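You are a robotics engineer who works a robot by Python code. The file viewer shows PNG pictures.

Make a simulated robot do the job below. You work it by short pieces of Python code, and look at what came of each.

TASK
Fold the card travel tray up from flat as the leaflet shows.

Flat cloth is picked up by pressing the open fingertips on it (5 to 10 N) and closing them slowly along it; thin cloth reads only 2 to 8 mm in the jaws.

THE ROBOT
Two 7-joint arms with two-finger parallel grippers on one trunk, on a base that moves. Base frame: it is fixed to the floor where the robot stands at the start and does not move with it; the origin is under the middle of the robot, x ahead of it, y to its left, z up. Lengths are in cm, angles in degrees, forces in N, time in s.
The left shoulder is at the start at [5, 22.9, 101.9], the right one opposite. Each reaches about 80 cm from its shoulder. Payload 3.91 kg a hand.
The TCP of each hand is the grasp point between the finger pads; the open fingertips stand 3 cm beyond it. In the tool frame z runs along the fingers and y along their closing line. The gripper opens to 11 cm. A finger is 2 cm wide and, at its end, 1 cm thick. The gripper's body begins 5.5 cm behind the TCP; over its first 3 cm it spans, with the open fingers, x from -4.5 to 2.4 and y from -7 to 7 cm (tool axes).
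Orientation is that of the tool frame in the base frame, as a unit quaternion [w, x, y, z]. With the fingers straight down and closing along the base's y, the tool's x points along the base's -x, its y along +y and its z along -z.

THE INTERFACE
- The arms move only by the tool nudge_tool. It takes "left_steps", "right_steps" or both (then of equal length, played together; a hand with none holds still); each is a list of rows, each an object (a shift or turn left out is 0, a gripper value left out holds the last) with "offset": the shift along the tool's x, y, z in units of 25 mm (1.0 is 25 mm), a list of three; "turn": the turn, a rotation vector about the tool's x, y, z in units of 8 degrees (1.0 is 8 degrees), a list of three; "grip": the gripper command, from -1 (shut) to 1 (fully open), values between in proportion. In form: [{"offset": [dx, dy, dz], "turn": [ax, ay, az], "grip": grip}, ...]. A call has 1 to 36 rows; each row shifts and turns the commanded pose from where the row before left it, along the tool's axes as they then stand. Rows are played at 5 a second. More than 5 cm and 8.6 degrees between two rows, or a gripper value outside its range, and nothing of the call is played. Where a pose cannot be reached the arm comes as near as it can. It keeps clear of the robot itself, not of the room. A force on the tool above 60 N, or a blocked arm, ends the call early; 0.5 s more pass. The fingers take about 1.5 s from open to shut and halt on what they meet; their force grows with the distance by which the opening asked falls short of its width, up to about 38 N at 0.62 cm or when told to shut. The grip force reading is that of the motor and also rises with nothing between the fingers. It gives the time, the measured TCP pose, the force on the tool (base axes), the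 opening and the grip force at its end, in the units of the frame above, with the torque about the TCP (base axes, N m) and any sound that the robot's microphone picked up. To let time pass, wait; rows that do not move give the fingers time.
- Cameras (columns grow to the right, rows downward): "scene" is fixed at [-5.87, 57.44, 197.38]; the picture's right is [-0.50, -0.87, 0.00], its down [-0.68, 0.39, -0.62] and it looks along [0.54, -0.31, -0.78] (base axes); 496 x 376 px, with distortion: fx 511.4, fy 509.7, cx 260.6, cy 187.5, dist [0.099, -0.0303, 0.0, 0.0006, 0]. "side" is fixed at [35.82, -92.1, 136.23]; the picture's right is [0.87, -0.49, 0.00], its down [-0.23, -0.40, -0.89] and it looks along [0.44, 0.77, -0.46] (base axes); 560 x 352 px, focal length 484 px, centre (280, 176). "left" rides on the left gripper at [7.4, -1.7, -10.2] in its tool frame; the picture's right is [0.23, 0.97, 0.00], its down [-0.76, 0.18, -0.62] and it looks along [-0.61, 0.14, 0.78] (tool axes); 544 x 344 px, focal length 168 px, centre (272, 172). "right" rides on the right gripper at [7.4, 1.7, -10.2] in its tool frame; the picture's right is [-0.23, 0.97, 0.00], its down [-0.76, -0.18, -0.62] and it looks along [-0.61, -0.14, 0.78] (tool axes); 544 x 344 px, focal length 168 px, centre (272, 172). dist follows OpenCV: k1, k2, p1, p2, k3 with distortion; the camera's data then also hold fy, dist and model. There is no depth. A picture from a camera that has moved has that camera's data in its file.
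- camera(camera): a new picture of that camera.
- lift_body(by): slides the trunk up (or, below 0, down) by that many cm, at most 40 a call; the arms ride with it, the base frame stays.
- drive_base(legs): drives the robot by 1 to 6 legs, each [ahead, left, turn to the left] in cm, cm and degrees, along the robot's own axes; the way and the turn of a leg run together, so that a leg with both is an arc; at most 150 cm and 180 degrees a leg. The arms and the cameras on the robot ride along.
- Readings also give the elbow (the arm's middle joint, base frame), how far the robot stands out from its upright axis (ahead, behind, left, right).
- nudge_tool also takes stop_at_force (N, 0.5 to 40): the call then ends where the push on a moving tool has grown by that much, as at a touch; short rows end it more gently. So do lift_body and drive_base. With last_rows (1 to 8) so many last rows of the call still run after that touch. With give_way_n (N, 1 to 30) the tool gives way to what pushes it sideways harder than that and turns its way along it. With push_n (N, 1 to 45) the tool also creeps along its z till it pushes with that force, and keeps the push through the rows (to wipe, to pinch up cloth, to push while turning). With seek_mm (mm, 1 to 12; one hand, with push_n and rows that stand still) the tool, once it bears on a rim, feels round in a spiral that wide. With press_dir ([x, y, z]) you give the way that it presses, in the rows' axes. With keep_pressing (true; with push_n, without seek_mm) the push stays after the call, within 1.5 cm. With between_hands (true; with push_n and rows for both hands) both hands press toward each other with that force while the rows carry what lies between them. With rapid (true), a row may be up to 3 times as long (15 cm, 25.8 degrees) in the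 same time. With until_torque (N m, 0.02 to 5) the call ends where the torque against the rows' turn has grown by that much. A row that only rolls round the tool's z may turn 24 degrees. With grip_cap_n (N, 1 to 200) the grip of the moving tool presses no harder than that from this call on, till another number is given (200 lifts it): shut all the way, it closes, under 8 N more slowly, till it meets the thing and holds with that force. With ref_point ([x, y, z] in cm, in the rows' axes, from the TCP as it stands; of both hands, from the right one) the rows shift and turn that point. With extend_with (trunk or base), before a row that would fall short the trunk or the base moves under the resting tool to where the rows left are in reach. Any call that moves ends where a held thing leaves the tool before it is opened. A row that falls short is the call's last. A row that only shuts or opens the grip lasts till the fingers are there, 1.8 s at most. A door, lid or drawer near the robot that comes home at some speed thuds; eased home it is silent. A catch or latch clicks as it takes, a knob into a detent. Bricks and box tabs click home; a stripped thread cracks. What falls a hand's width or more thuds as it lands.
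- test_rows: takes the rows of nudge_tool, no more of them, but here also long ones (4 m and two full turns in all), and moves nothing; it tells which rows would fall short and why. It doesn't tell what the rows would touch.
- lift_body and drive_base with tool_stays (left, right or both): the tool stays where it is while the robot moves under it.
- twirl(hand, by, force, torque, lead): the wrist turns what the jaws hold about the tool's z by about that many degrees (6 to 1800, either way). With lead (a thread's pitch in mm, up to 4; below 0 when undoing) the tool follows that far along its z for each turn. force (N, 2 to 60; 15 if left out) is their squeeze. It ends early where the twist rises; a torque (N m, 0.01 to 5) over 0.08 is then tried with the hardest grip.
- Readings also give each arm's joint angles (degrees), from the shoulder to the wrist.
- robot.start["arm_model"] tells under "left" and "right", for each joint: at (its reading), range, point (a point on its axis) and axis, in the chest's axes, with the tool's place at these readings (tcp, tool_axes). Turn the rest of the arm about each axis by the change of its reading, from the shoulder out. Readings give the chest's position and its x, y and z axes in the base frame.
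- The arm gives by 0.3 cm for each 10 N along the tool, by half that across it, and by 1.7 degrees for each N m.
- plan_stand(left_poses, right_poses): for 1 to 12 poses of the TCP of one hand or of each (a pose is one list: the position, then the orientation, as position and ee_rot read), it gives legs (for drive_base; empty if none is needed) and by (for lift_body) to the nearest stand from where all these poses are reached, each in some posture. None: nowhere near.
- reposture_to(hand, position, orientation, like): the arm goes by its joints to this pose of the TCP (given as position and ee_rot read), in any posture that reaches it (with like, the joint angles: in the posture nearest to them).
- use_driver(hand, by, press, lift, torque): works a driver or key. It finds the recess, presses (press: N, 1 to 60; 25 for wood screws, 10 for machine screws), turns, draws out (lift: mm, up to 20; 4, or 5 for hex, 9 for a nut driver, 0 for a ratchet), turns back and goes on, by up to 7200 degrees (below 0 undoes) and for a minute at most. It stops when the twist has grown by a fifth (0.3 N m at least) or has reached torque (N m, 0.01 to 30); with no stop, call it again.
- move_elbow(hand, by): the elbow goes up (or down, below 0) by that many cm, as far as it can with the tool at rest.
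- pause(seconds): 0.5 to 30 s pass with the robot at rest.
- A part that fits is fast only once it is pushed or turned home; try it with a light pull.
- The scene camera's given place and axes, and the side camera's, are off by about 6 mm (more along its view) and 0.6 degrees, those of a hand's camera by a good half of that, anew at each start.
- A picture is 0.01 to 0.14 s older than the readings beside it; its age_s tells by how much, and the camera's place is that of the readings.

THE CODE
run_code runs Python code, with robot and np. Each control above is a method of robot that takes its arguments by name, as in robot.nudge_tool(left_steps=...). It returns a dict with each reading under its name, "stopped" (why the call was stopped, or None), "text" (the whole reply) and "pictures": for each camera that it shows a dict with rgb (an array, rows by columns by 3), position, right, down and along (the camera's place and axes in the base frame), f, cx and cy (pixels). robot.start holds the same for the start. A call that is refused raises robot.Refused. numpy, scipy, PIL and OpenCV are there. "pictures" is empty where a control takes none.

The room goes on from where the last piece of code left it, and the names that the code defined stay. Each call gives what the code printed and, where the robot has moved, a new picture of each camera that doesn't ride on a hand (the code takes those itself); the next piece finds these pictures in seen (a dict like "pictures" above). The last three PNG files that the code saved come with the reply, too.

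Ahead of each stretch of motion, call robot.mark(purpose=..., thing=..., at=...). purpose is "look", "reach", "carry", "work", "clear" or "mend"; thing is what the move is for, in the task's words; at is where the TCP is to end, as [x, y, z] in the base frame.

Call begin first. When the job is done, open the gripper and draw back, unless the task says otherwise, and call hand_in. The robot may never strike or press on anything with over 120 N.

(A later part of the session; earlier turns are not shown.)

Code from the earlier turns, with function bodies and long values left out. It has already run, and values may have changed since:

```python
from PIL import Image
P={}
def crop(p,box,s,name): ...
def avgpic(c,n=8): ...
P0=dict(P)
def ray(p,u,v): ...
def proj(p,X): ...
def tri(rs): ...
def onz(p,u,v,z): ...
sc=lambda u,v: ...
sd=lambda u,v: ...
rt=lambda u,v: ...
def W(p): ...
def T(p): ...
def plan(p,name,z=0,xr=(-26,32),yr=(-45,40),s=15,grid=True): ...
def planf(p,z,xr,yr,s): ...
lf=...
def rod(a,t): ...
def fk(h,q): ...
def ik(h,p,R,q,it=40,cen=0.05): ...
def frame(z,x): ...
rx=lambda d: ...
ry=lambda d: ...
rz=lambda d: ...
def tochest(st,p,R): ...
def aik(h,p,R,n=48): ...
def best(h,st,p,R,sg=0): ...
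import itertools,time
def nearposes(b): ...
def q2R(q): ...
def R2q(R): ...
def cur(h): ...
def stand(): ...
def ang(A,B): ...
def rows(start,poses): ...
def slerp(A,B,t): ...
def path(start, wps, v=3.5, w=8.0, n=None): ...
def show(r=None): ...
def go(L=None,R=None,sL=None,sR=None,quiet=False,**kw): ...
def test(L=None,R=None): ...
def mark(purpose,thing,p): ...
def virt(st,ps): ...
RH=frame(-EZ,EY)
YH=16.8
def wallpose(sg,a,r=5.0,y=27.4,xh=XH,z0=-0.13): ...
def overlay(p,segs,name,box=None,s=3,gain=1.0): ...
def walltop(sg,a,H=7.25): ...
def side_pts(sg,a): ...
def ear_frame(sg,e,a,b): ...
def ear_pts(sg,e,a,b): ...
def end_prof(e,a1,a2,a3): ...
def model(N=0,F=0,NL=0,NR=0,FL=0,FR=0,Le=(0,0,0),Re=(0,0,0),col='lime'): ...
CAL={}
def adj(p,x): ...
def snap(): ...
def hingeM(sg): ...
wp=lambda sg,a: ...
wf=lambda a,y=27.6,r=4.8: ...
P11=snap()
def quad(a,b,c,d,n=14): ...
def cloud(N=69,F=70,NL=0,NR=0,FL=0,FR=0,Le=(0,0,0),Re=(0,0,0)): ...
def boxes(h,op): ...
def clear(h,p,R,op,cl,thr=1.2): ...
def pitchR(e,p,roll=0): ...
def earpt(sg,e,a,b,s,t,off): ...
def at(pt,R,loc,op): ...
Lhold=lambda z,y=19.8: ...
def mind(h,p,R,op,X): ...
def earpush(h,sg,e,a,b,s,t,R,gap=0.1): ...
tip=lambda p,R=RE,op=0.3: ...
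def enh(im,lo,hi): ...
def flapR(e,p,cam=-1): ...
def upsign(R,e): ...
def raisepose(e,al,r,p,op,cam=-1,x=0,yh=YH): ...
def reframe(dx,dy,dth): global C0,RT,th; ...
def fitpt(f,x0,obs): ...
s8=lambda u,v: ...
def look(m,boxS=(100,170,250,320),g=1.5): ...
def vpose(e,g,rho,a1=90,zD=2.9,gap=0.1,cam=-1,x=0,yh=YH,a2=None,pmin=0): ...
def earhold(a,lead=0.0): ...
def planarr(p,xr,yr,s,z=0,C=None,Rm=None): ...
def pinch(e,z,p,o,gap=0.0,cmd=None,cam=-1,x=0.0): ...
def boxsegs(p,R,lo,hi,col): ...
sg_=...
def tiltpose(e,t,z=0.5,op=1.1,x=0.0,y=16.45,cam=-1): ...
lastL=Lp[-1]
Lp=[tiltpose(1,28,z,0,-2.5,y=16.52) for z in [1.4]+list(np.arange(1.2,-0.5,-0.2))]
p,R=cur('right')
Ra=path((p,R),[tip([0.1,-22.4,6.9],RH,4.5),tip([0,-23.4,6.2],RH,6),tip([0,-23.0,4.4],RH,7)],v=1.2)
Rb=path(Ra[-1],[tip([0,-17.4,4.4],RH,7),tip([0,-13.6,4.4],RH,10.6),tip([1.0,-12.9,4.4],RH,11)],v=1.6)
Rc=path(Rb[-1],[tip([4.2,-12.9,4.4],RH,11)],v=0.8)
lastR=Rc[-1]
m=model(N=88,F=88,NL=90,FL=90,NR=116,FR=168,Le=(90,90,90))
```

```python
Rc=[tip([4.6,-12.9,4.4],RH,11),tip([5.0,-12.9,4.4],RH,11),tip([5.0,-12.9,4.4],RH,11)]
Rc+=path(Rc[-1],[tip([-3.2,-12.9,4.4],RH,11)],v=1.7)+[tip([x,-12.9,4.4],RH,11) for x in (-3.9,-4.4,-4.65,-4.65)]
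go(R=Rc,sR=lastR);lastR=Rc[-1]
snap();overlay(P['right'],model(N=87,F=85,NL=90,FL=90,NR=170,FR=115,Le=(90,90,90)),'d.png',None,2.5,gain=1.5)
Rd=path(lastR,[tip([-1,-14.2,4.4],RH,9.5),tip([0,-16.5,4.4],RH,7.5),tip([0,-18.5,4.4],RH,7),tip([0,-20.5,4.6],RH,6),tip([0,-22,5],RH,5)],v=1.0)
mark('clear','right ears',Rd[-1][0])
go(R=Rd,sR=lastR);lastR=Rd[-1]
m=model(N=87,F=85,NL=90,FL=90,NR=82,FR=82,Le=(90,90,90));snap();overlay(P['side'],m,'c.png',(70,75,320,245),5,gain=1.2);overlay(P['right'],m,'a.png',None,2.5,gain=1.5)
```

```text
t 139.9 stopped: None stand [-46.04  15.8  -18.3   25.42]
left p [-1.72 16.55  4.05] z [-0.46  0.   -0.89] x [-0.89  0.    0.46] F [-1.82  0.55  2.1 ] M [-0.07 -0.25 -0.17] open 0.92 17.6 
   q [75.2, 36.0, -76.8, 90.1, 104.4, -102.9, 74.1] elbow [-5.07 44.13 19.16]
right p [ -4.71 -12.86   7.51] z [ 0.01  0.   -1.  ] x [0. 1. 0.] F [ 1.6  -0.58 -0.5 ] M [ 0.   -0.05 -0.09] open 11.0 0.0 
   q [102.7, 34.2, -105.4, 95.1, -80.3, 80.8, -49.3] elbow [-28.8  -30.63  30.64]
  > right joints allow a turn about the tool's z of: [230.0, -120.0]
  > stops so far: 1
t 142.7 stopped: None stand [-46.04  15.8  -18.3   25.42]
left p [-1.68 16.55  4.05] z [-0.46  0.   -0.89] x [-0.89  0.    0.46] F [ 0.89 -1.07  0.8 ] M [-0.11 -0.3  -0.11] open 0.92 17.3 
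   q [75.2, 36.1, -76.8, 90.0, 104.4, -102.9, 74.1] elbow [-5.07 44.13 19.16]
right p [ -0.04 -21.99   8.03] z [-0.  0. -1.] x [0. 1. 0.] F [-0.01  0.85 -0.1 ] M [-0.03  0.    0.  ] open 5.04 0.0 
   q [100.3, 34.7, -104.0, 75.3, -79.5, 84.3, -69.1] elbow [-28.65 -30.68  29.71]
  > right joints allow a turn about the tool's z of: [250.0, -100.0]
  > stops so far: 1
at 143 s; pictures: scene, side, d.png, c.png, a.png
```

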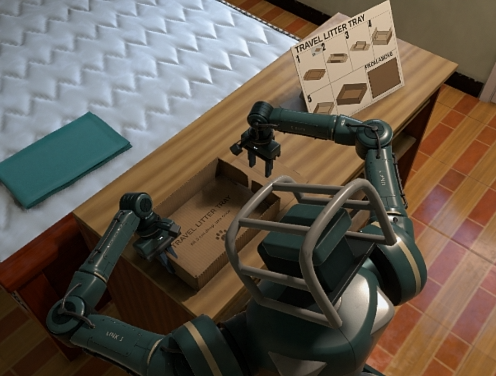

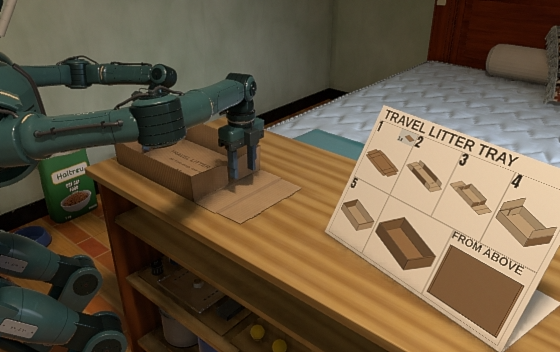

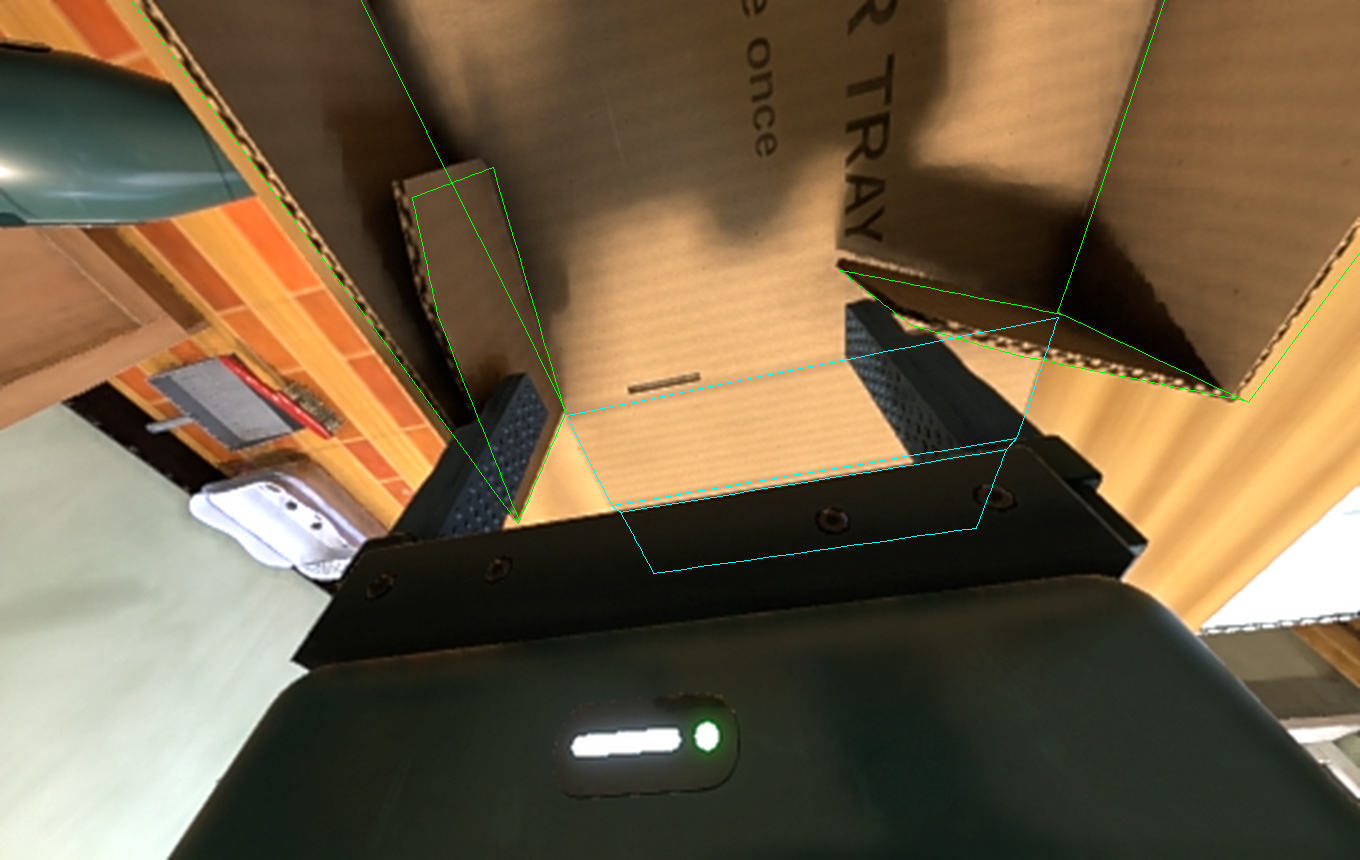

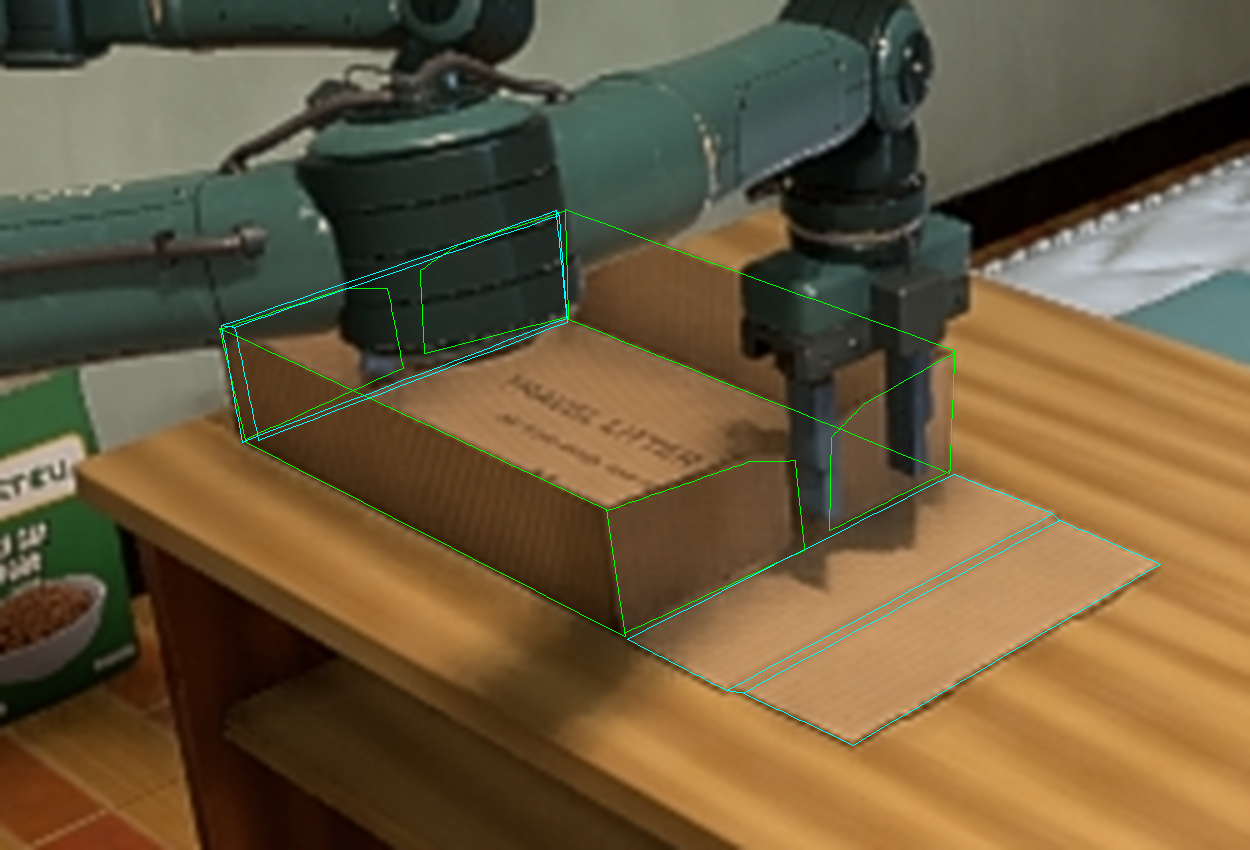

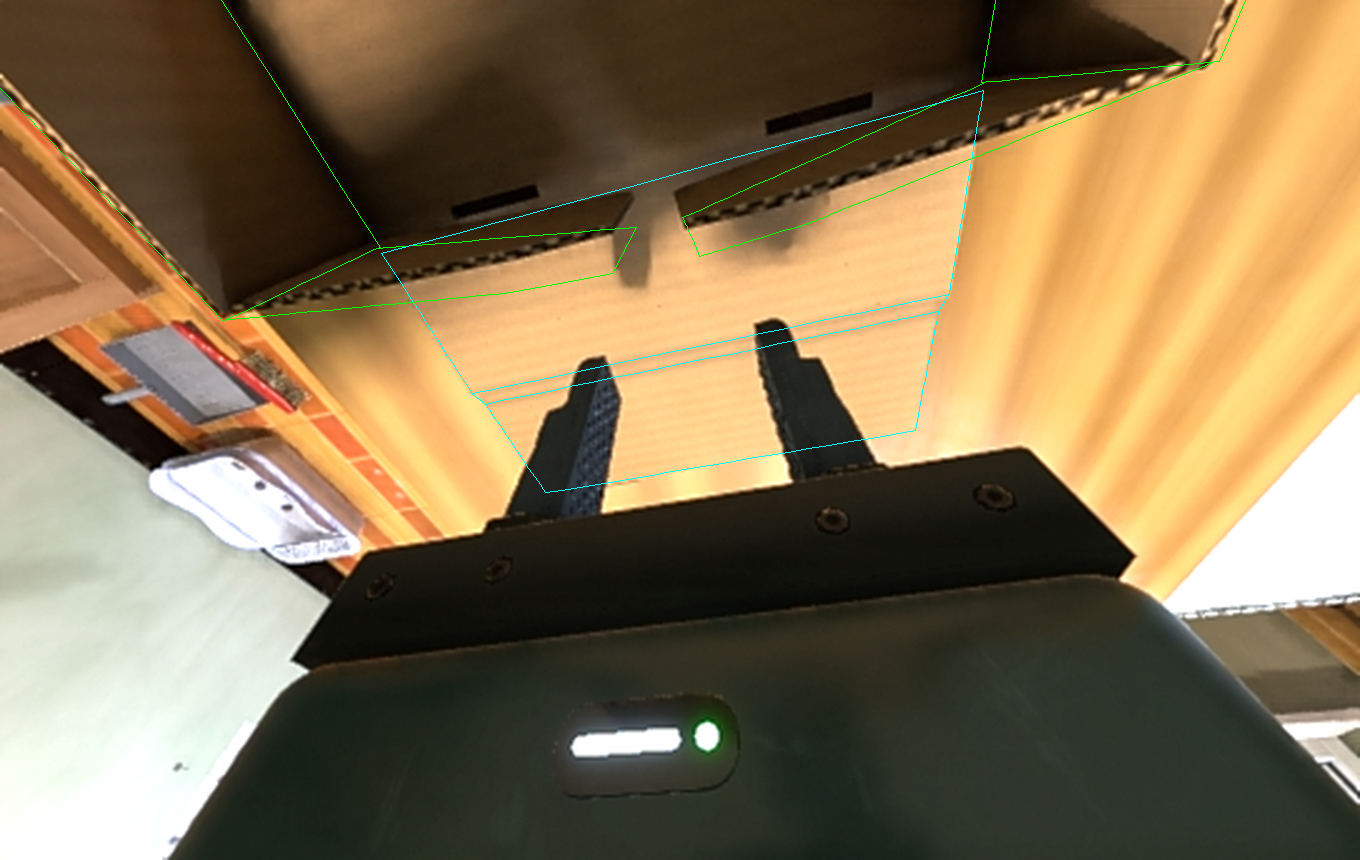

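```python
for k,o in lf.items(): lf_=None
LF={k:T(tri([ray(adj(P0[c],CAL[c]),*uv) for c,uv in o.items()])[0]) for k,o in lf.items()};print(LF)
leaf=quad(LF['BL'],LF['BR'],LF['BR']+LF['TL']-LF['BL'],LF['TL'],25)
piv=np.array([0,16.95,-0.27])
def tilt(X,a): return (np.asarray(X)-piv)@rx(-a).T+piv
st2=dict(N=88,F=88,NL=90,FL=90,NR=88,FR=88,Le=(90,90,90))
def cl2(a=0,Re=(0,0,0)):
    c={k:tilt(v,a) for k,v in cloud(**st2,Re=Re).items()};return c
pL,RL=cur('left')
Ltilt=lambda a:(tilt(pL,a),rx(-a)@RL)
TA=5.0
RP=rz(-28)@pitchR(-1,28)
low=lambda p,R=RP,op=0.3:at(p,R,[-0.95,0,3],op)
Ra=path(lastR,[low([-1,-28,7],slerp(RH,RP,0.35),0.3),low([-2.5,-33.6,5.5],slerp(RH,RP,0.7)),low([-3,-34.2,2.0],slerp(RH,RP,0.92)),(*low([-2.6,-33.2,0.5]),1.5)],v=2.6,w=7.5)
Rb=path(Ra[-1],[low([-1.5,-30.7,0.3])],v=1.2)
ta=np.interp(np.arange(len(Ra)),[2,len(Ra)-3],[0,TA])
for w,a in zip(Ra+Rb,list(ta)+[TA]*len(Rb)): print(w[0],round(a,1),clear('right',*w,cl2(a)),clear('right',*w,{'leaf':leaf},thr=5)[:1] if 'leaf' in str(clear('right',*w,{'leaf':leaf},thr=5)) else '', [s for s in clear('right',*w,{'leaf':leaf},thr=6) if 'leaf' in s])
RF=flapR(-1,20,cam=1)
def rpose(al,r,R,op=0.3,x=0,ta=0,off=1.2):
    a=np.radians(al);d=np.array([0,-np.cos(a),np.sin(a)]);n=np.array([0,-np.sin(a),-np.cos(a)])
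    return at(tilt(np.array([x,-YH,-0.13])+r*d+off*n,ta),R,[0,0,2.5],op)
test(L=[Ltilt(a) for a in ta],R=Ra)
rest=[rpose(35,13,RP),rpose(60,12.5,slerp(RP,RF,0.6)),rpose(75,12.3,RF)]+[vpose(-1,g,4.4,cam=1,pmin=20) for g in (110,150,190,230,270)]+[tiltpose(-1,28,1,x=2.5,cam=1)]
test(R=Ra+Rb+rest)
for w in [Rb[-1]]+rest: print(best('right',stand(),w[0],w[1],1)[1].round(),w[1][:,2],w[1][:,0])
```

```text
{'TL': array([ 13.  , -51.82,  26.24]), 'BL': array([ -1.64, -48.51,   0.18]), 'BR': array([-10.98, -89.7 ,   0.25])}
[ -0.37 -23.87   8.65] 0.0 []  []
[ -0.74 -25.75   9.29] 0.0 []  []
[ -1.12 -27.62   9.94] 0.0 []  []
[ -1.63 -29.6    9.75] 1.0 []  []
[ -2.2  -31.61   9.2 ] 2.0 []  []
[ -2.78 -33.63   8.65] 3.0 []  []
[ -3.27 -35.06   7.57] 4.0 []  ['body/leaf 5.0']
[ -3.66 -35.61   5.69] 5.0 ['f-/Rin 0.8'] ['f+/floor 3.1'] ['body/leaf 3.7']
[ -3.85 -35.78   4.01] 5.0 [] ['f+/floor 1.6'] ['body/leaf 2.7']
[ -3.63 -35.14   2.75] 5.0 ['f+/floor 0.5', 'f-/floor 0.5'] ['f+/floor 0.5'] ['body/leaf 2.2']
[ -3.27 -34.31   2.68] 5.0 ['f+/floor 0.4', 'f-/floor 0.4'] ['f+/floor 0.4'] ['body/leaf 2.5']
[ -2.9  -33.48   2.61] 5.0 ['f+/floor 0.3', 'f-/Rin 0.7', 'f-/floor 0.3'] ['f+/floor 0.3'] ['body/leaf 2.7']
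[ -2.53 -32.64   2.55] 5.0 ['f+/Rin 0.7', 'f+/floor 0.3', 'f-/Rin 0.4', 'f-/floor 0.3', 'body/floor 1.2'] ['f+/floor 0.3'] ['body/leaf 3.0']
every row is in reach
every row is in reach
[  77.   52.  -97.   50.  -20.   75. -103.] [ 0.41  0.78 -0.47] [0.22 0.41 0.88]
[ 83.  53. -97.  59. -23.  71. -94.] [ 0.41  0.78 -0.47] [0.22 0.41 0.88]
[  94.   40. -114.   45.  -11.   90.  -49.] [ 0.14  0.87 -0.47] [0.86 0.14 0.5 ]
[  92.   31. -119.   34.    0.  102.  -20.] [ 0.    0.94 -0.34] [1. 0. 0.]
[  89.   33. -116.   45.   -3.   93.  -21.] [ 0.    0.94 -0.34] [1. 0. 0.]
[  90.   37. -106.   57.  -23.   82.  -11.] [ 0.    0.85 -0.53] [1. 0. 0.]
[  94.   37. -102.   69.  -47.   76.    5.] [ 0.    0.59 -0.81] [1. 0. 0.]
[  99.   33. -106.   78.  -68.   76.   22.] [ 0.    0.23 -0.97] [1. 0. 0.]
[ 106.   24. -116.   82.  -81.   79.   36.] [ 0.   -0.18 -0.98] [1. 0. 0.]
[  89.   42.  -97.   99. -111.   61.   45.] [ 0.47  0.   -0.88] [0.88 0.   0.47]
at 143 s; pictures: scene, side
```

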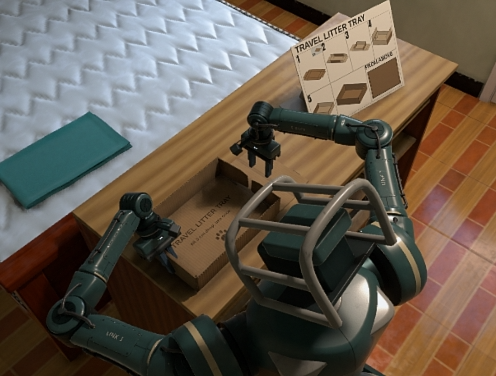

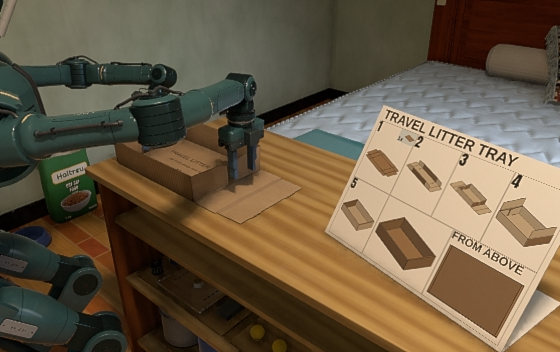

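```python
Ra=path(lastR,[low([-2.5,-28.5,7.2],slerp(RH,RP,0.35),0.3),low([-6,-34.4,5.8],slerp(RH,RP,0.7)),low([-6.8,-34.7,2.2],slerp(RH,RP,0.92)),(*low([-6.5,-33.6,0.5]),1.5)],v=2.5,w=7)
ta=np.interp(np.arange(len(Ra)),[2,len(Ra)-2],[0,TA])
for w,a in zip(Ra,ta): print(w[0],round(a,1),clear('right',*w,cl2(a)),[s for s in clear('right',*w,{'leaf':leaf},thr=7) if 'leaf' in s])
mark('reach','right end wall',Ra[-1][0])
go(L=[Ltilt(a) for a in ta],R=Ra,sR=lastR);lastR=Ra[-1];lastL=Ltilt(TA)
tm=lambda m,a:[([tilt(q,a) for q in pts],c) for pts,c in m]
m=tm(model(**st2),TA);look(m,(150,100,350,300));overlay(P['right'],m,'a.png',None,2.5,gain=1.5)
```

```text
[ -0.76 -23.85   8.65] 0.0 [] []
[ -1.51 -25.7    9.29] 0.0 [] []
[ -2.27 -27.55   9.94] 0.0 [] []
[ -3.15 -29.43  10.15] 0.7 [] []
[ -4.22 -31.36   9.68] 1.4 [] []
[ -5.3  -33.28   9.2 ] 2.1 [] []
[ -6.38 -35.21   8.73] 2.9 [] []
[ -6.99 -35.93   7.26] 3.6 [] ['body/leaf 6.4']
[ -7.48 -36.3    5.5 ] 4.3 [] ['body/leaf 5.5']
[ -7.66 -36.17   4.  ] 5.0 [] ['body/leaf 4.9']
[ -7.53 -35.54   2.75] 5.0 ['f+/floor 0.5', 'f-/floor 0.5'] ['body/leaf 4.5']
t 145.3 stopped: None stand [-46.04  15.8  -18.3   25.35]
left p [-1.63 16.85  4.03] z [-0.46 -0.07 -0.89] x [-0.89  0.04  0.46] F [-0.88  0.21  2.4 ] M [ 0.15 -0.39 -0.02] open 0.92 18.0 
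   q [73.7, 38.8, -74.9, 92.0, 105.0, -100.1, 71.7] elbow [-5.44 45.38 18.67]
right p [ -7.53 -35.5    3.  ] z [ 0.42  0.78 -0.47] x [0.22 0.41 0.88] F [ 0.06 -0.13  1.1 ] M [-0.02  0.02 -0.02] open 0.34 0.1 
   q [70.4, 60.3, -85.0, 55.6, -27.2, 78.4, -101.7] elbow [-41.31 -37.13  19.81]
  > left joints allow a turn about the tool's z of: [240.0, -100.0]
  > right joints allow a turn about the tool's z of: [290.0, -70.0]
  > stops so far: 1
at 145 s; pictures: scene, side, b.png, c.png, a.png
```

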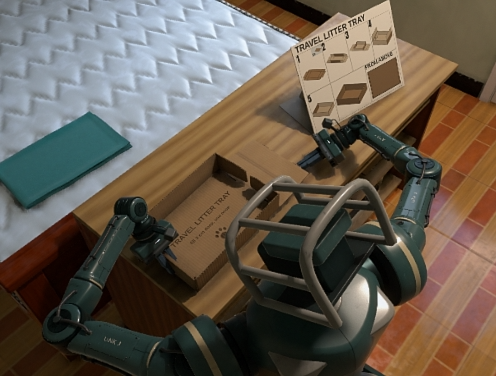

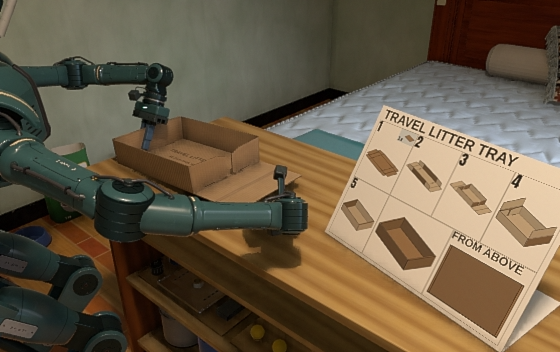

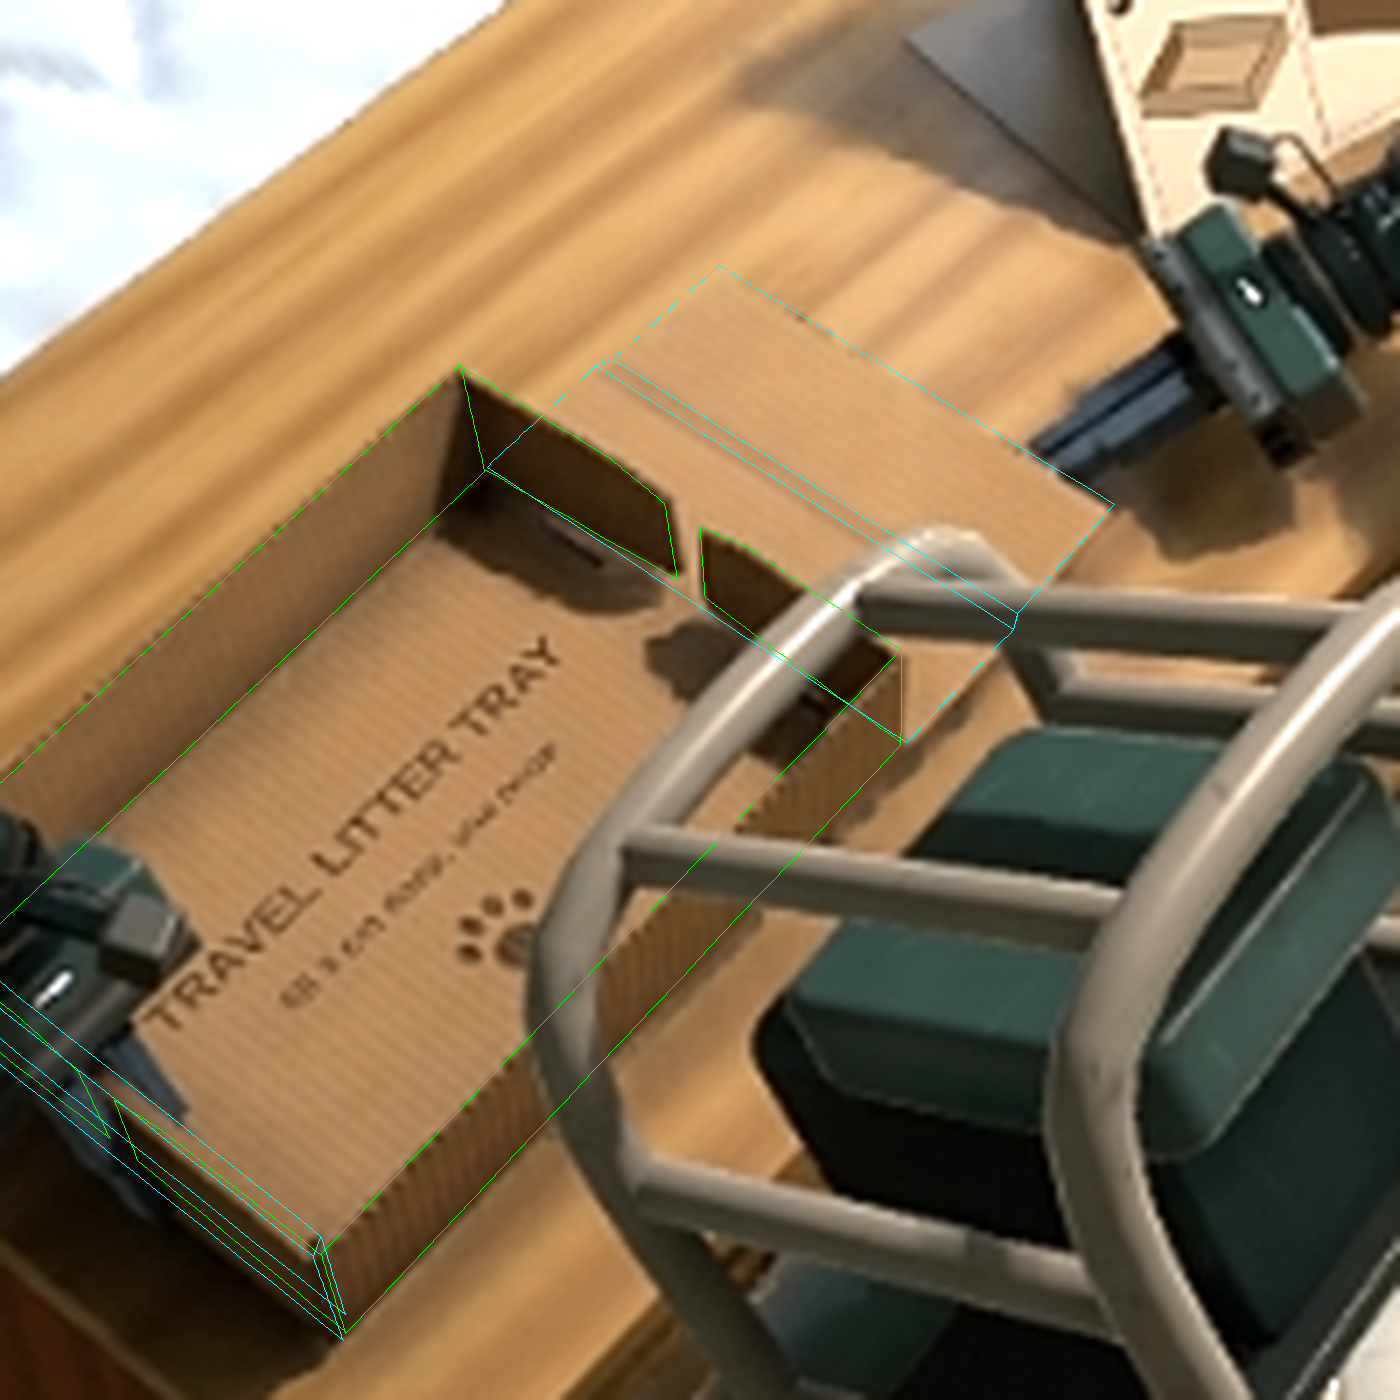

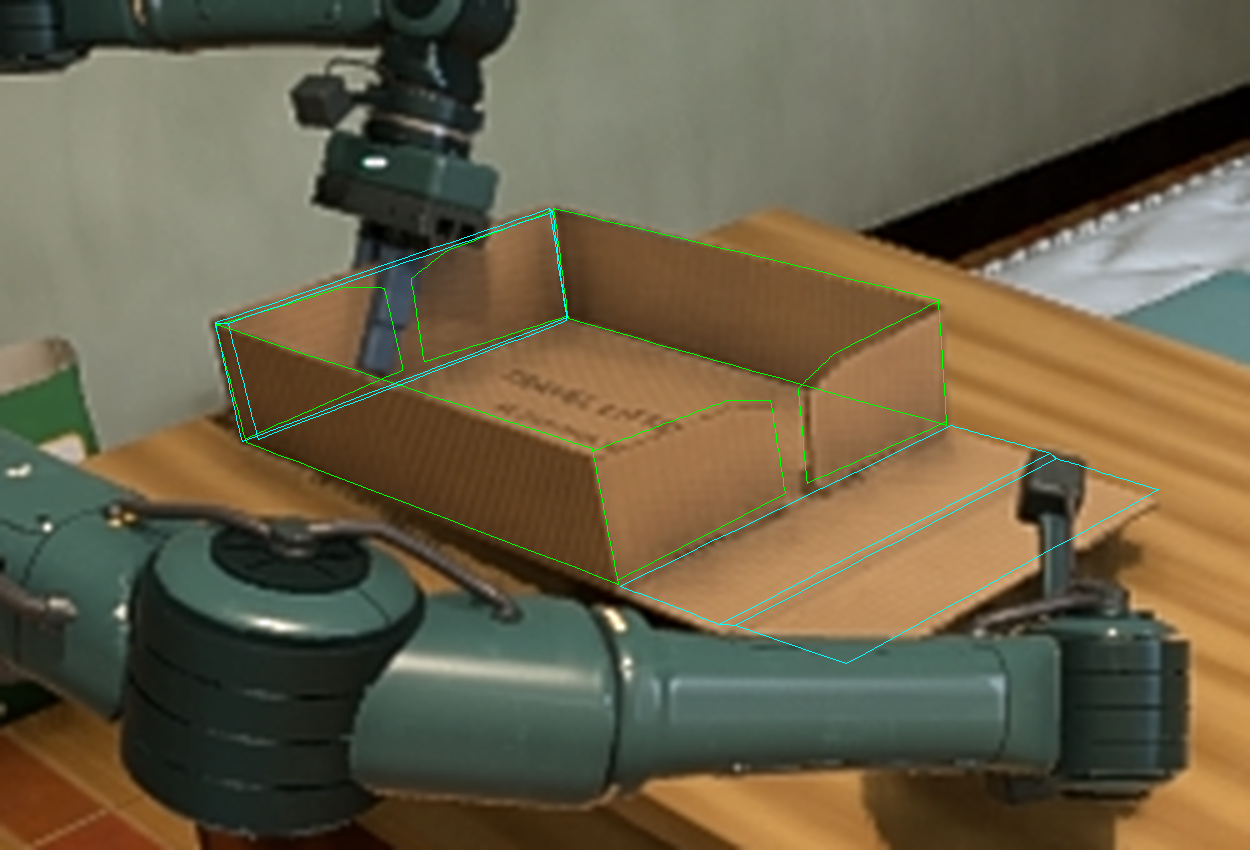

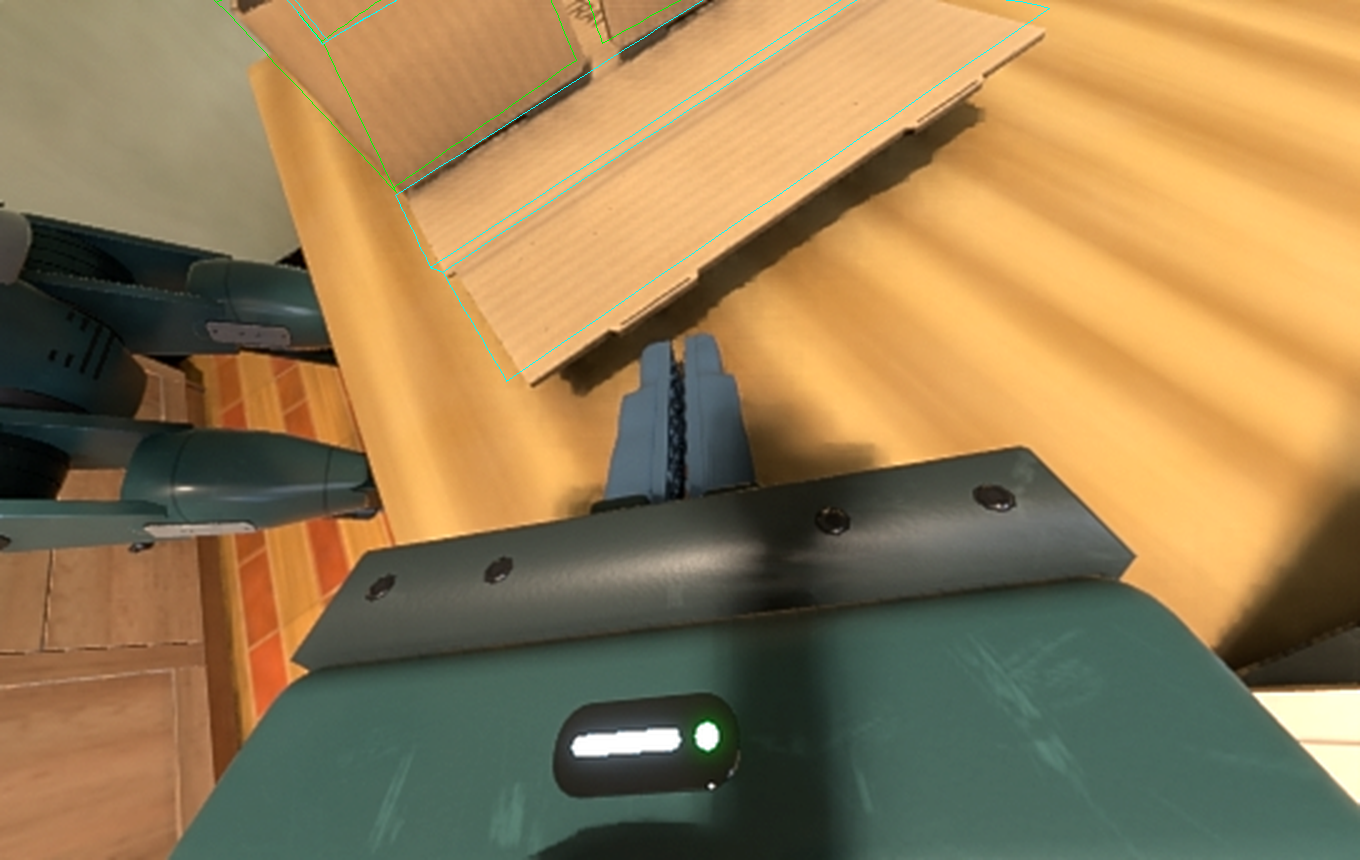

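```python
show()
```

```text
t 145.3 stopped: None stand [-46.04  15.8  -18.3   25.35]
left p [-1.63 16.85  4.03] z [-0.46 -0.07 -0.89] x [-0.89  0.04  0.46] F [-0.88  0.21  2.4 ] M [ 0.15 -0.39 -0.02] open 0.92 18.0 
   q [73.7, 38.8, -74.9, 92.0, 105.0, -100.1, 71.7] elbow [-5.44 45.38 18.67]
right p [ -7.53 -35.5    3.  ] z [ 0.42  0.78 -0.47] x [0.22 0.41 0.88] F [ 0.06 -0.13  1.1 ] M [-0.02  0.02 -0.02] open 0.34 0.1 
   q [70.4, 60.3, -85.0, 55.6, -27.2, 78.4, -101.7] elbow [-41.31 -37.13  19.81]
  > left joints allow a turn about the tool's z of: [240.0, -100.0]
  > right joints allow a turn about the tool's z of: [290.0, -70.0]
  > stops so far: 1
at 145 s; pictures: none, as the robot has not moved
```

```python
snap()
m=tm(model(**st2,Re=(0,0,0)),TA)
overlay(P['right'],m,'a.png',None,2.2,gain=1.5)
overlay(P['scene'],m,'b.png',(100,150,350,376),4.5,gain=1.5)
overlay(P['side'],m,'c.png',(70,75,370,275),4,gain=1.2)
print(st2, lastR, lastL, RP)
```

```text
{'N': 88, 'F': 88, 'NL': 90, 'FL': 90, 'NR': 88, 'FR': 88, 'Le': (90, 90, 90)} (array([ -7.53, -35.54,   2.75]), array([[ 0.22,  0.88,  0.41],
       [ 0.41, -0.47,  0.78],
       [ 0.88, -0.  , -0.47]]), np.float64(0.3)) (array([-1.68, 16.93,  4.07]), array([[-0.89,  0.  , -0.46],
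       [ 0.04,  1.  , -0.08],
       [ 0.46, -0.09, -0.88]])) [[ 0.22  0.88  0.41]
 [ 0.41 -0.47  0.78]
 [ 0.88  0.   -0.47]]
at 145 s; pictures: a.png, b.png, c.png
```

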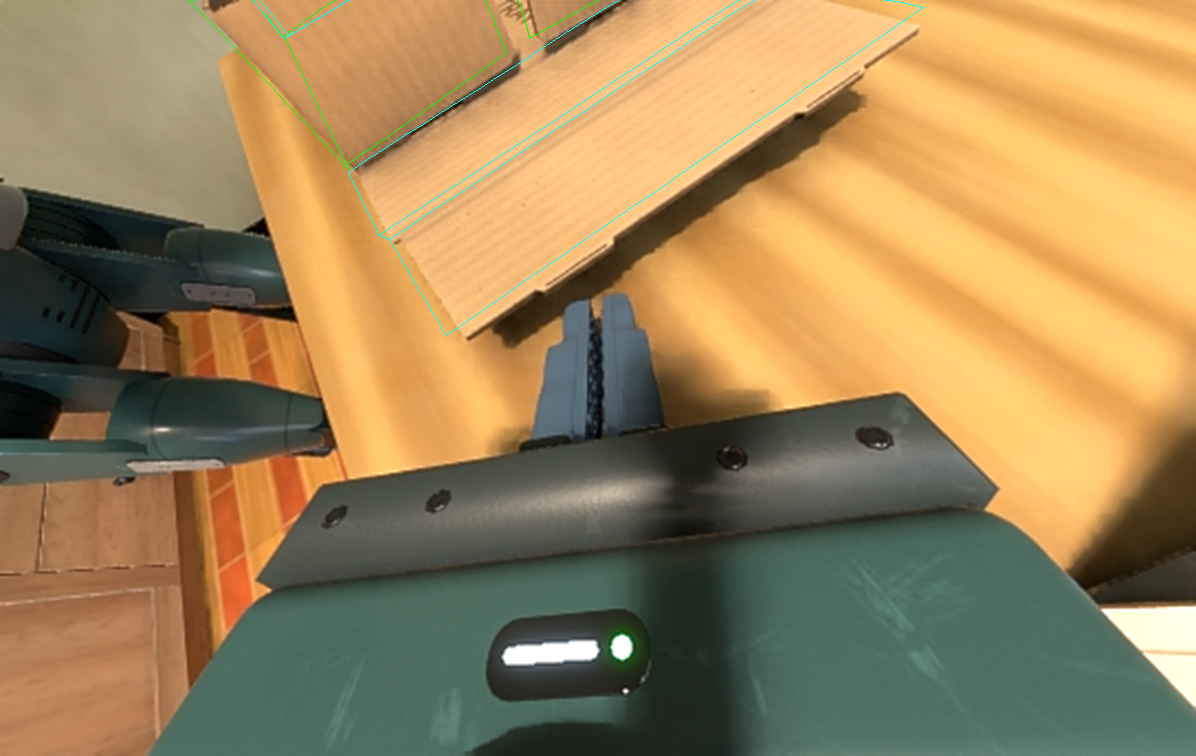

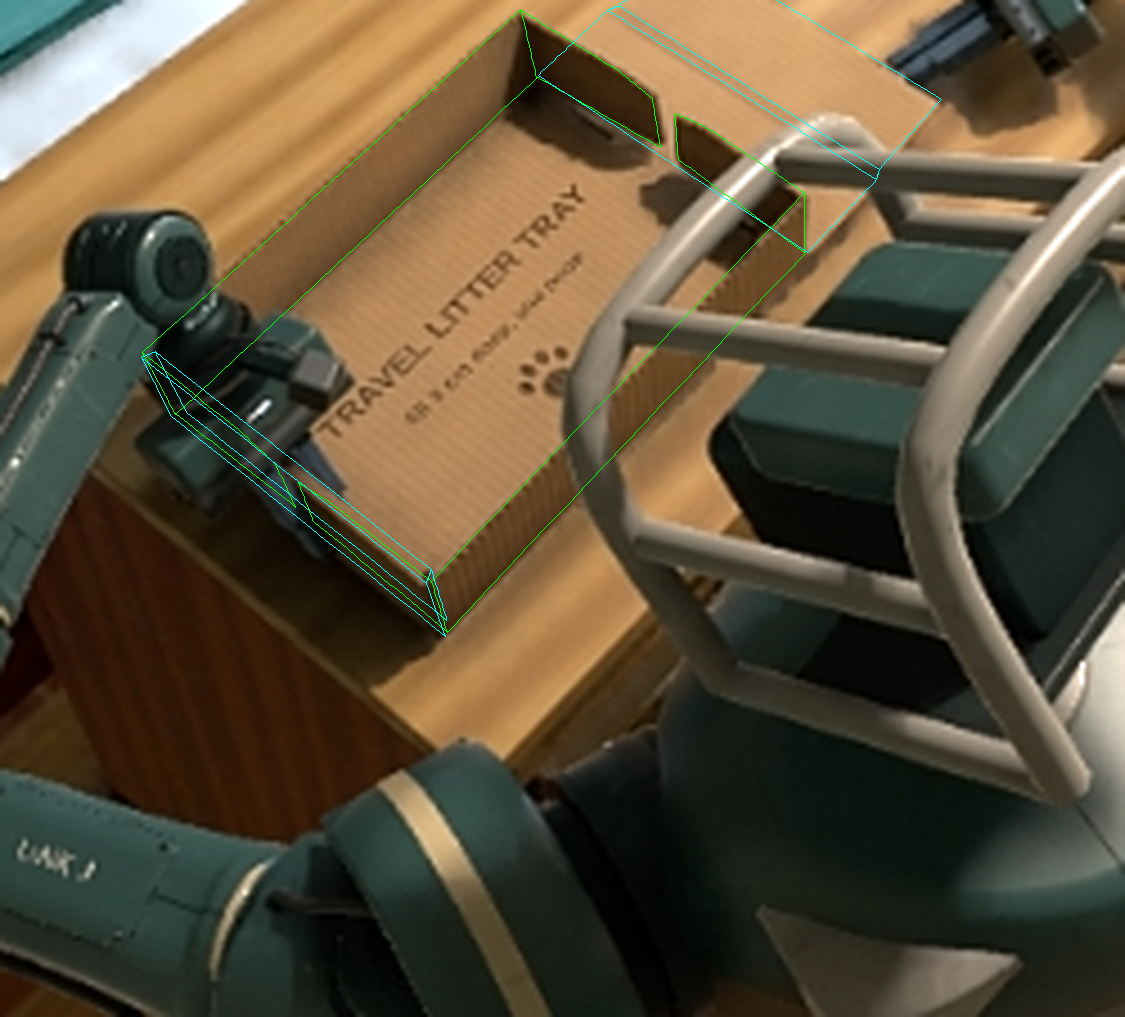

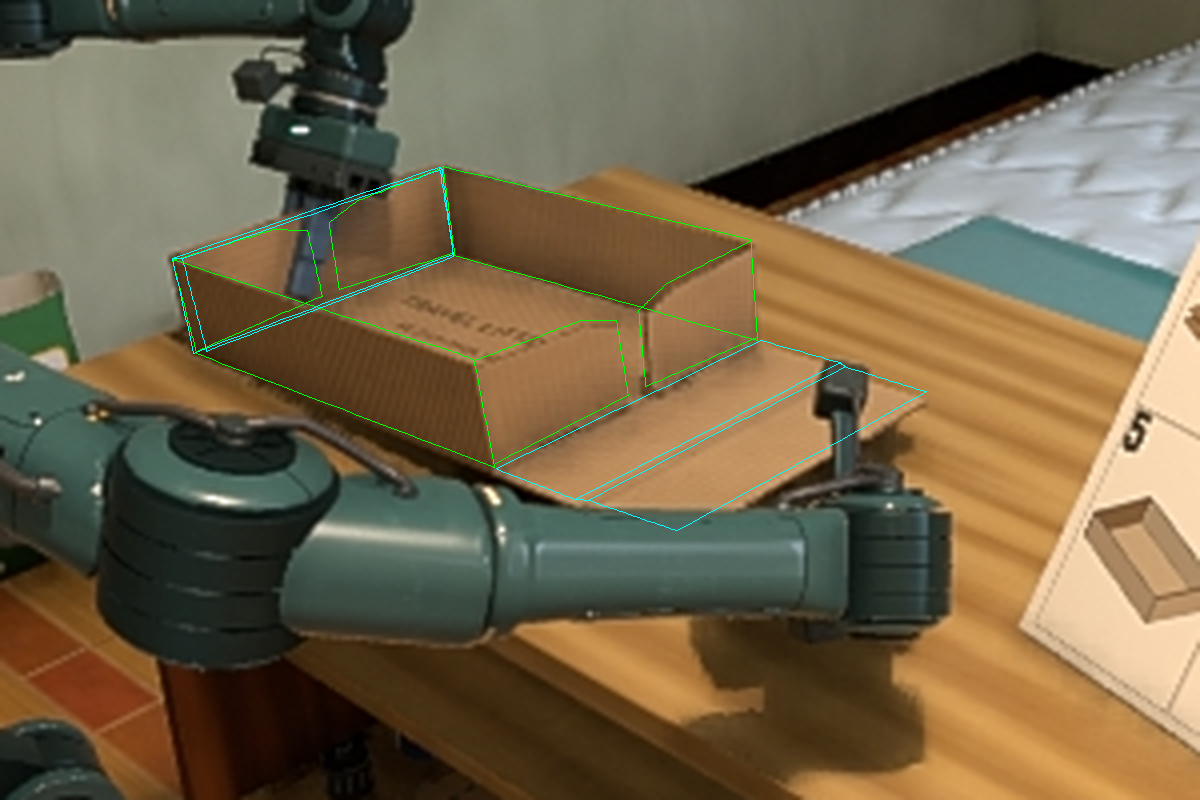

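```python
def toppose(al,r,R,x,ta,off=0.14,op=0.3):
    a=np.radians(al);d=np.array([0,-np.cos(a),np.sin(a)]);n=np.array([0,-np.sin(a),-np.cos(a)])
    return at(tilt(np.array([x,-YH,-0.13])+r*d+off*n,ta),R,[0.95,0,3],op)
RF=flapR(-1,20,cam=1)
Ra=[low([-5.85,-32.2,0.3]),low([-5.2,-30.9,0.25])]
La=[Ltilt(5),Ltilt(5)]
tas=[5,4,2.8,1.6,0.6,0.0]
als=[-3,3,10,17,24,31]
offs=[1.0,0.9,0.7,0.5,0.3,0.14]
for al,ta,o,x in zip(als,tas,offs,np.linspace(-4.7,-3.5,6)):
    Ra.append(toppose(al,13.3,RP,x,ta,o)); La.append(Ltilt(ta))
for w in Ra: print(w[0], w[0]+w[1]@[0.95,0,3])
print('---')
Rb=[]
n=12
for i in range(1,n+1):
    s=i/n; al=31+s*(80-31); R=slerp(RP,RF,s)
    # offset so that the nearest corner of the finger tips touches the flap
    a=np.radians(al);d=np.array([0,-np.cos(a),np.sin(a)]);nn=np.array([0,-np.sin(a),-np.cos(a)])
    cs=np.array([[sx*0.95,sy*1.1,3] for sx in(1,-1) for sy in (1,-1)])
    ext=max(-(R@(c-np.array([0,0,2.5])))@nn for c in cs)
    w=rpose(al,13.6-1.5*min(1,s*1.5),R,0.3,-3.6+1.6*s,0,ext+0.14)
    Rb.append(w)
    rr=[(w[0]+R@c-np.array([0,-YH,-0.13]))@d for c in cs]
    print(round(al),w[0],round(ext,2),np.round(rr,1),clear('right',*w,cl2(0,(al,0,0))),clear('right',*w,{'leaf':leaf},thr=5))
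test(La+[La[-1]]*len(Rb),Ra+Rb)
```

```text
[ -6.88 -34.14   2.55] [ -5.43 -31.41   1.98]
[ -6.23 -32.84   2.5 ] [ -4.78 -30.11   1.93]
[ -6.15 -32.72   2.85] [ -4.7  -29.99   2.28]
[ -5.91 -32.75   3.52] [ -4.46 -30.02   2.95]
[ -5.67 -32.61   4.35] [ -4.22 -29.88   3.78]
[ -5.43 -32.28   5.15] [ -3.98 -29.55   4.58]
[ -5.19 -31.75   6.06] [ -3.74 -29.01   5.49]
[ -4.95 -31.01   7.17] [ -3.5  -28.27   6.6 ]
---
35 [ -4.41 -30.59   7.6 ] 1.32 [13.5 12.8 13.1 12.4] ['f+/Rin 0.5', 'f-/Rin -0.1'] []
39 [ -4.18 -30.04   8.25] 1.42 [13.3 12.7 12.8 12.2] ['f+/Rin 0.6', 'f-/Rin -0.0'] []
43 [ -3.94 -29.45   8.87] 1.49 [13.  12.7 12.4 12.1] ['f+/Rin 0.7', 'f-/Rin 0.1'] []
47 [ -3.71 -28.8    9.44] 1.53 [12.8 12.7 12.  12. ] ['f+/Rin 0.8', 'f-/Rin -0.0'] []
51 [ -3.48 -28.11   9.97] 1.54 [12.5 12.7 11.7 12. ] ['f+/Rin 0.9', 'f-/Rin 0.1'] []
56 [ -3.25 -27.37  10.43] 1.51 [12.1 12.7 11.4 11.9] ['f+/Rin 1.0', 'f-/Rin 0.0'] []
60 [ -3.02 -26.58  10.84] 1.47 [11.8 12.6 11.1 11.9] ['f+/Rin 1.0', 'f-/Rin 0.1'] []
64 [ -2.8  -25.75  11.17] 1.4 [11.5 12.6 10.8 11.9] ['f+/Rin 0.9', 'f-/Rin 0.1'] []
68 [ -2.59 -24.97  11.6 ] 1.31 [11.3 12.7 10.8 12.1] ['f+/Rin 0.9', 'f-/Rin 0.1'] []
72 [ -2.38 -24.13  11.96] 1.21 [11.2 12.7 10.8 12.4] ['f+/Rin 0.9', 'f-/Rin 0.0'] []
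76 [ -2.19 -23.26  12.24] 1.1 [11.  12.8 10.8 12.6] ['f+/Rin 0.8', 'f-/Rin -0.0'] []
80 [ -2.   -22.36  12.45] 0.98 [10.9 12.8 10.9 12.8] ['f+/Rin 0.6', 'f-/Rin -0.0'] []
every row is in reach
at 145 s; pictures: scene, side
```

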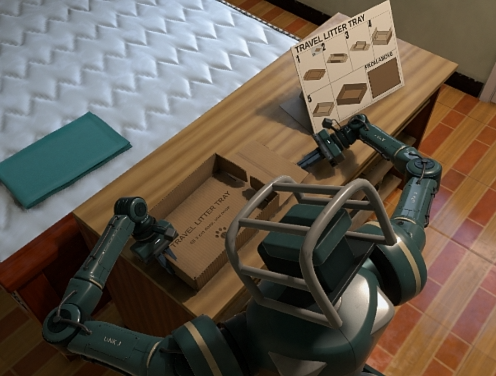

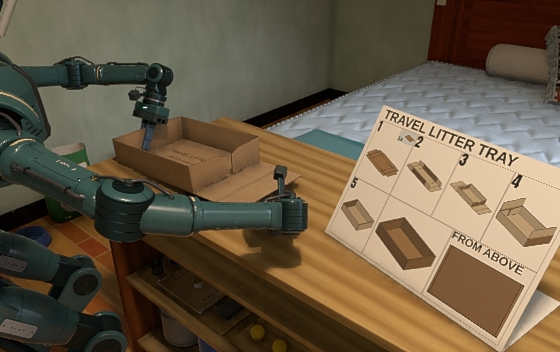

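```python
mark('work','right end wall of the tray',Ra[-1][0])
r=go(L=La,R=Ra,sL=lastL,sR=lastR)
lastL=La[-1];lastR=Ra[-1]
def lookR(m,g=1.5):
    snap()
    overlay(P['right'],m,'a.png',None,2.2,gain=float(g))
    overlay(P['scene'],m,'b.png',(180,100,340,240),6.5,gain=1.5)
    overlay(P['side'],m,'c.png',(90,70,320,235),5,gain=1.3)
lookR(model(**st2,Re=(31,0,0)))
```

```text
t 147.3 stopped: None stand [-46.03  15.81 -18.3   25.56]
left p [-1.54 16.55  4.2 ] z [-0.46 -0.01 -0.89] x [-0.89 -0.01  0.46] F [2.22 1.75 2.6 ] M [-0.16 -0.32  0.54] open 0.92 17.4 
   q [74.8, 36.4, -76.4, 90.2, 104.3, -102.6, 74.9] elbow [-4.78 44.55 18.93]
right p [ -4.98 -31.02   7.1 ] z [ 0.41  0.78 -0.47] x [0.22 0.42 0.88] F [-1.77 -1.07 -0.4 ] M [-0.04  0.04  0.04] open 0.33 0.0 
   q [76.2, 61.2, -86.2, 66.8, -29.4, 71.5, -92.0] elbow [-41.17 -37.06  21.72]
  > left joints allow a turn about the tool's z of: [240.0, -100.0]
  > right joints allow a turn about the tool's z of: [280.0, -80.0]
  > stops so far: 1
at 147 s; pictures: scene, side, a.png, b.png, c.png
```

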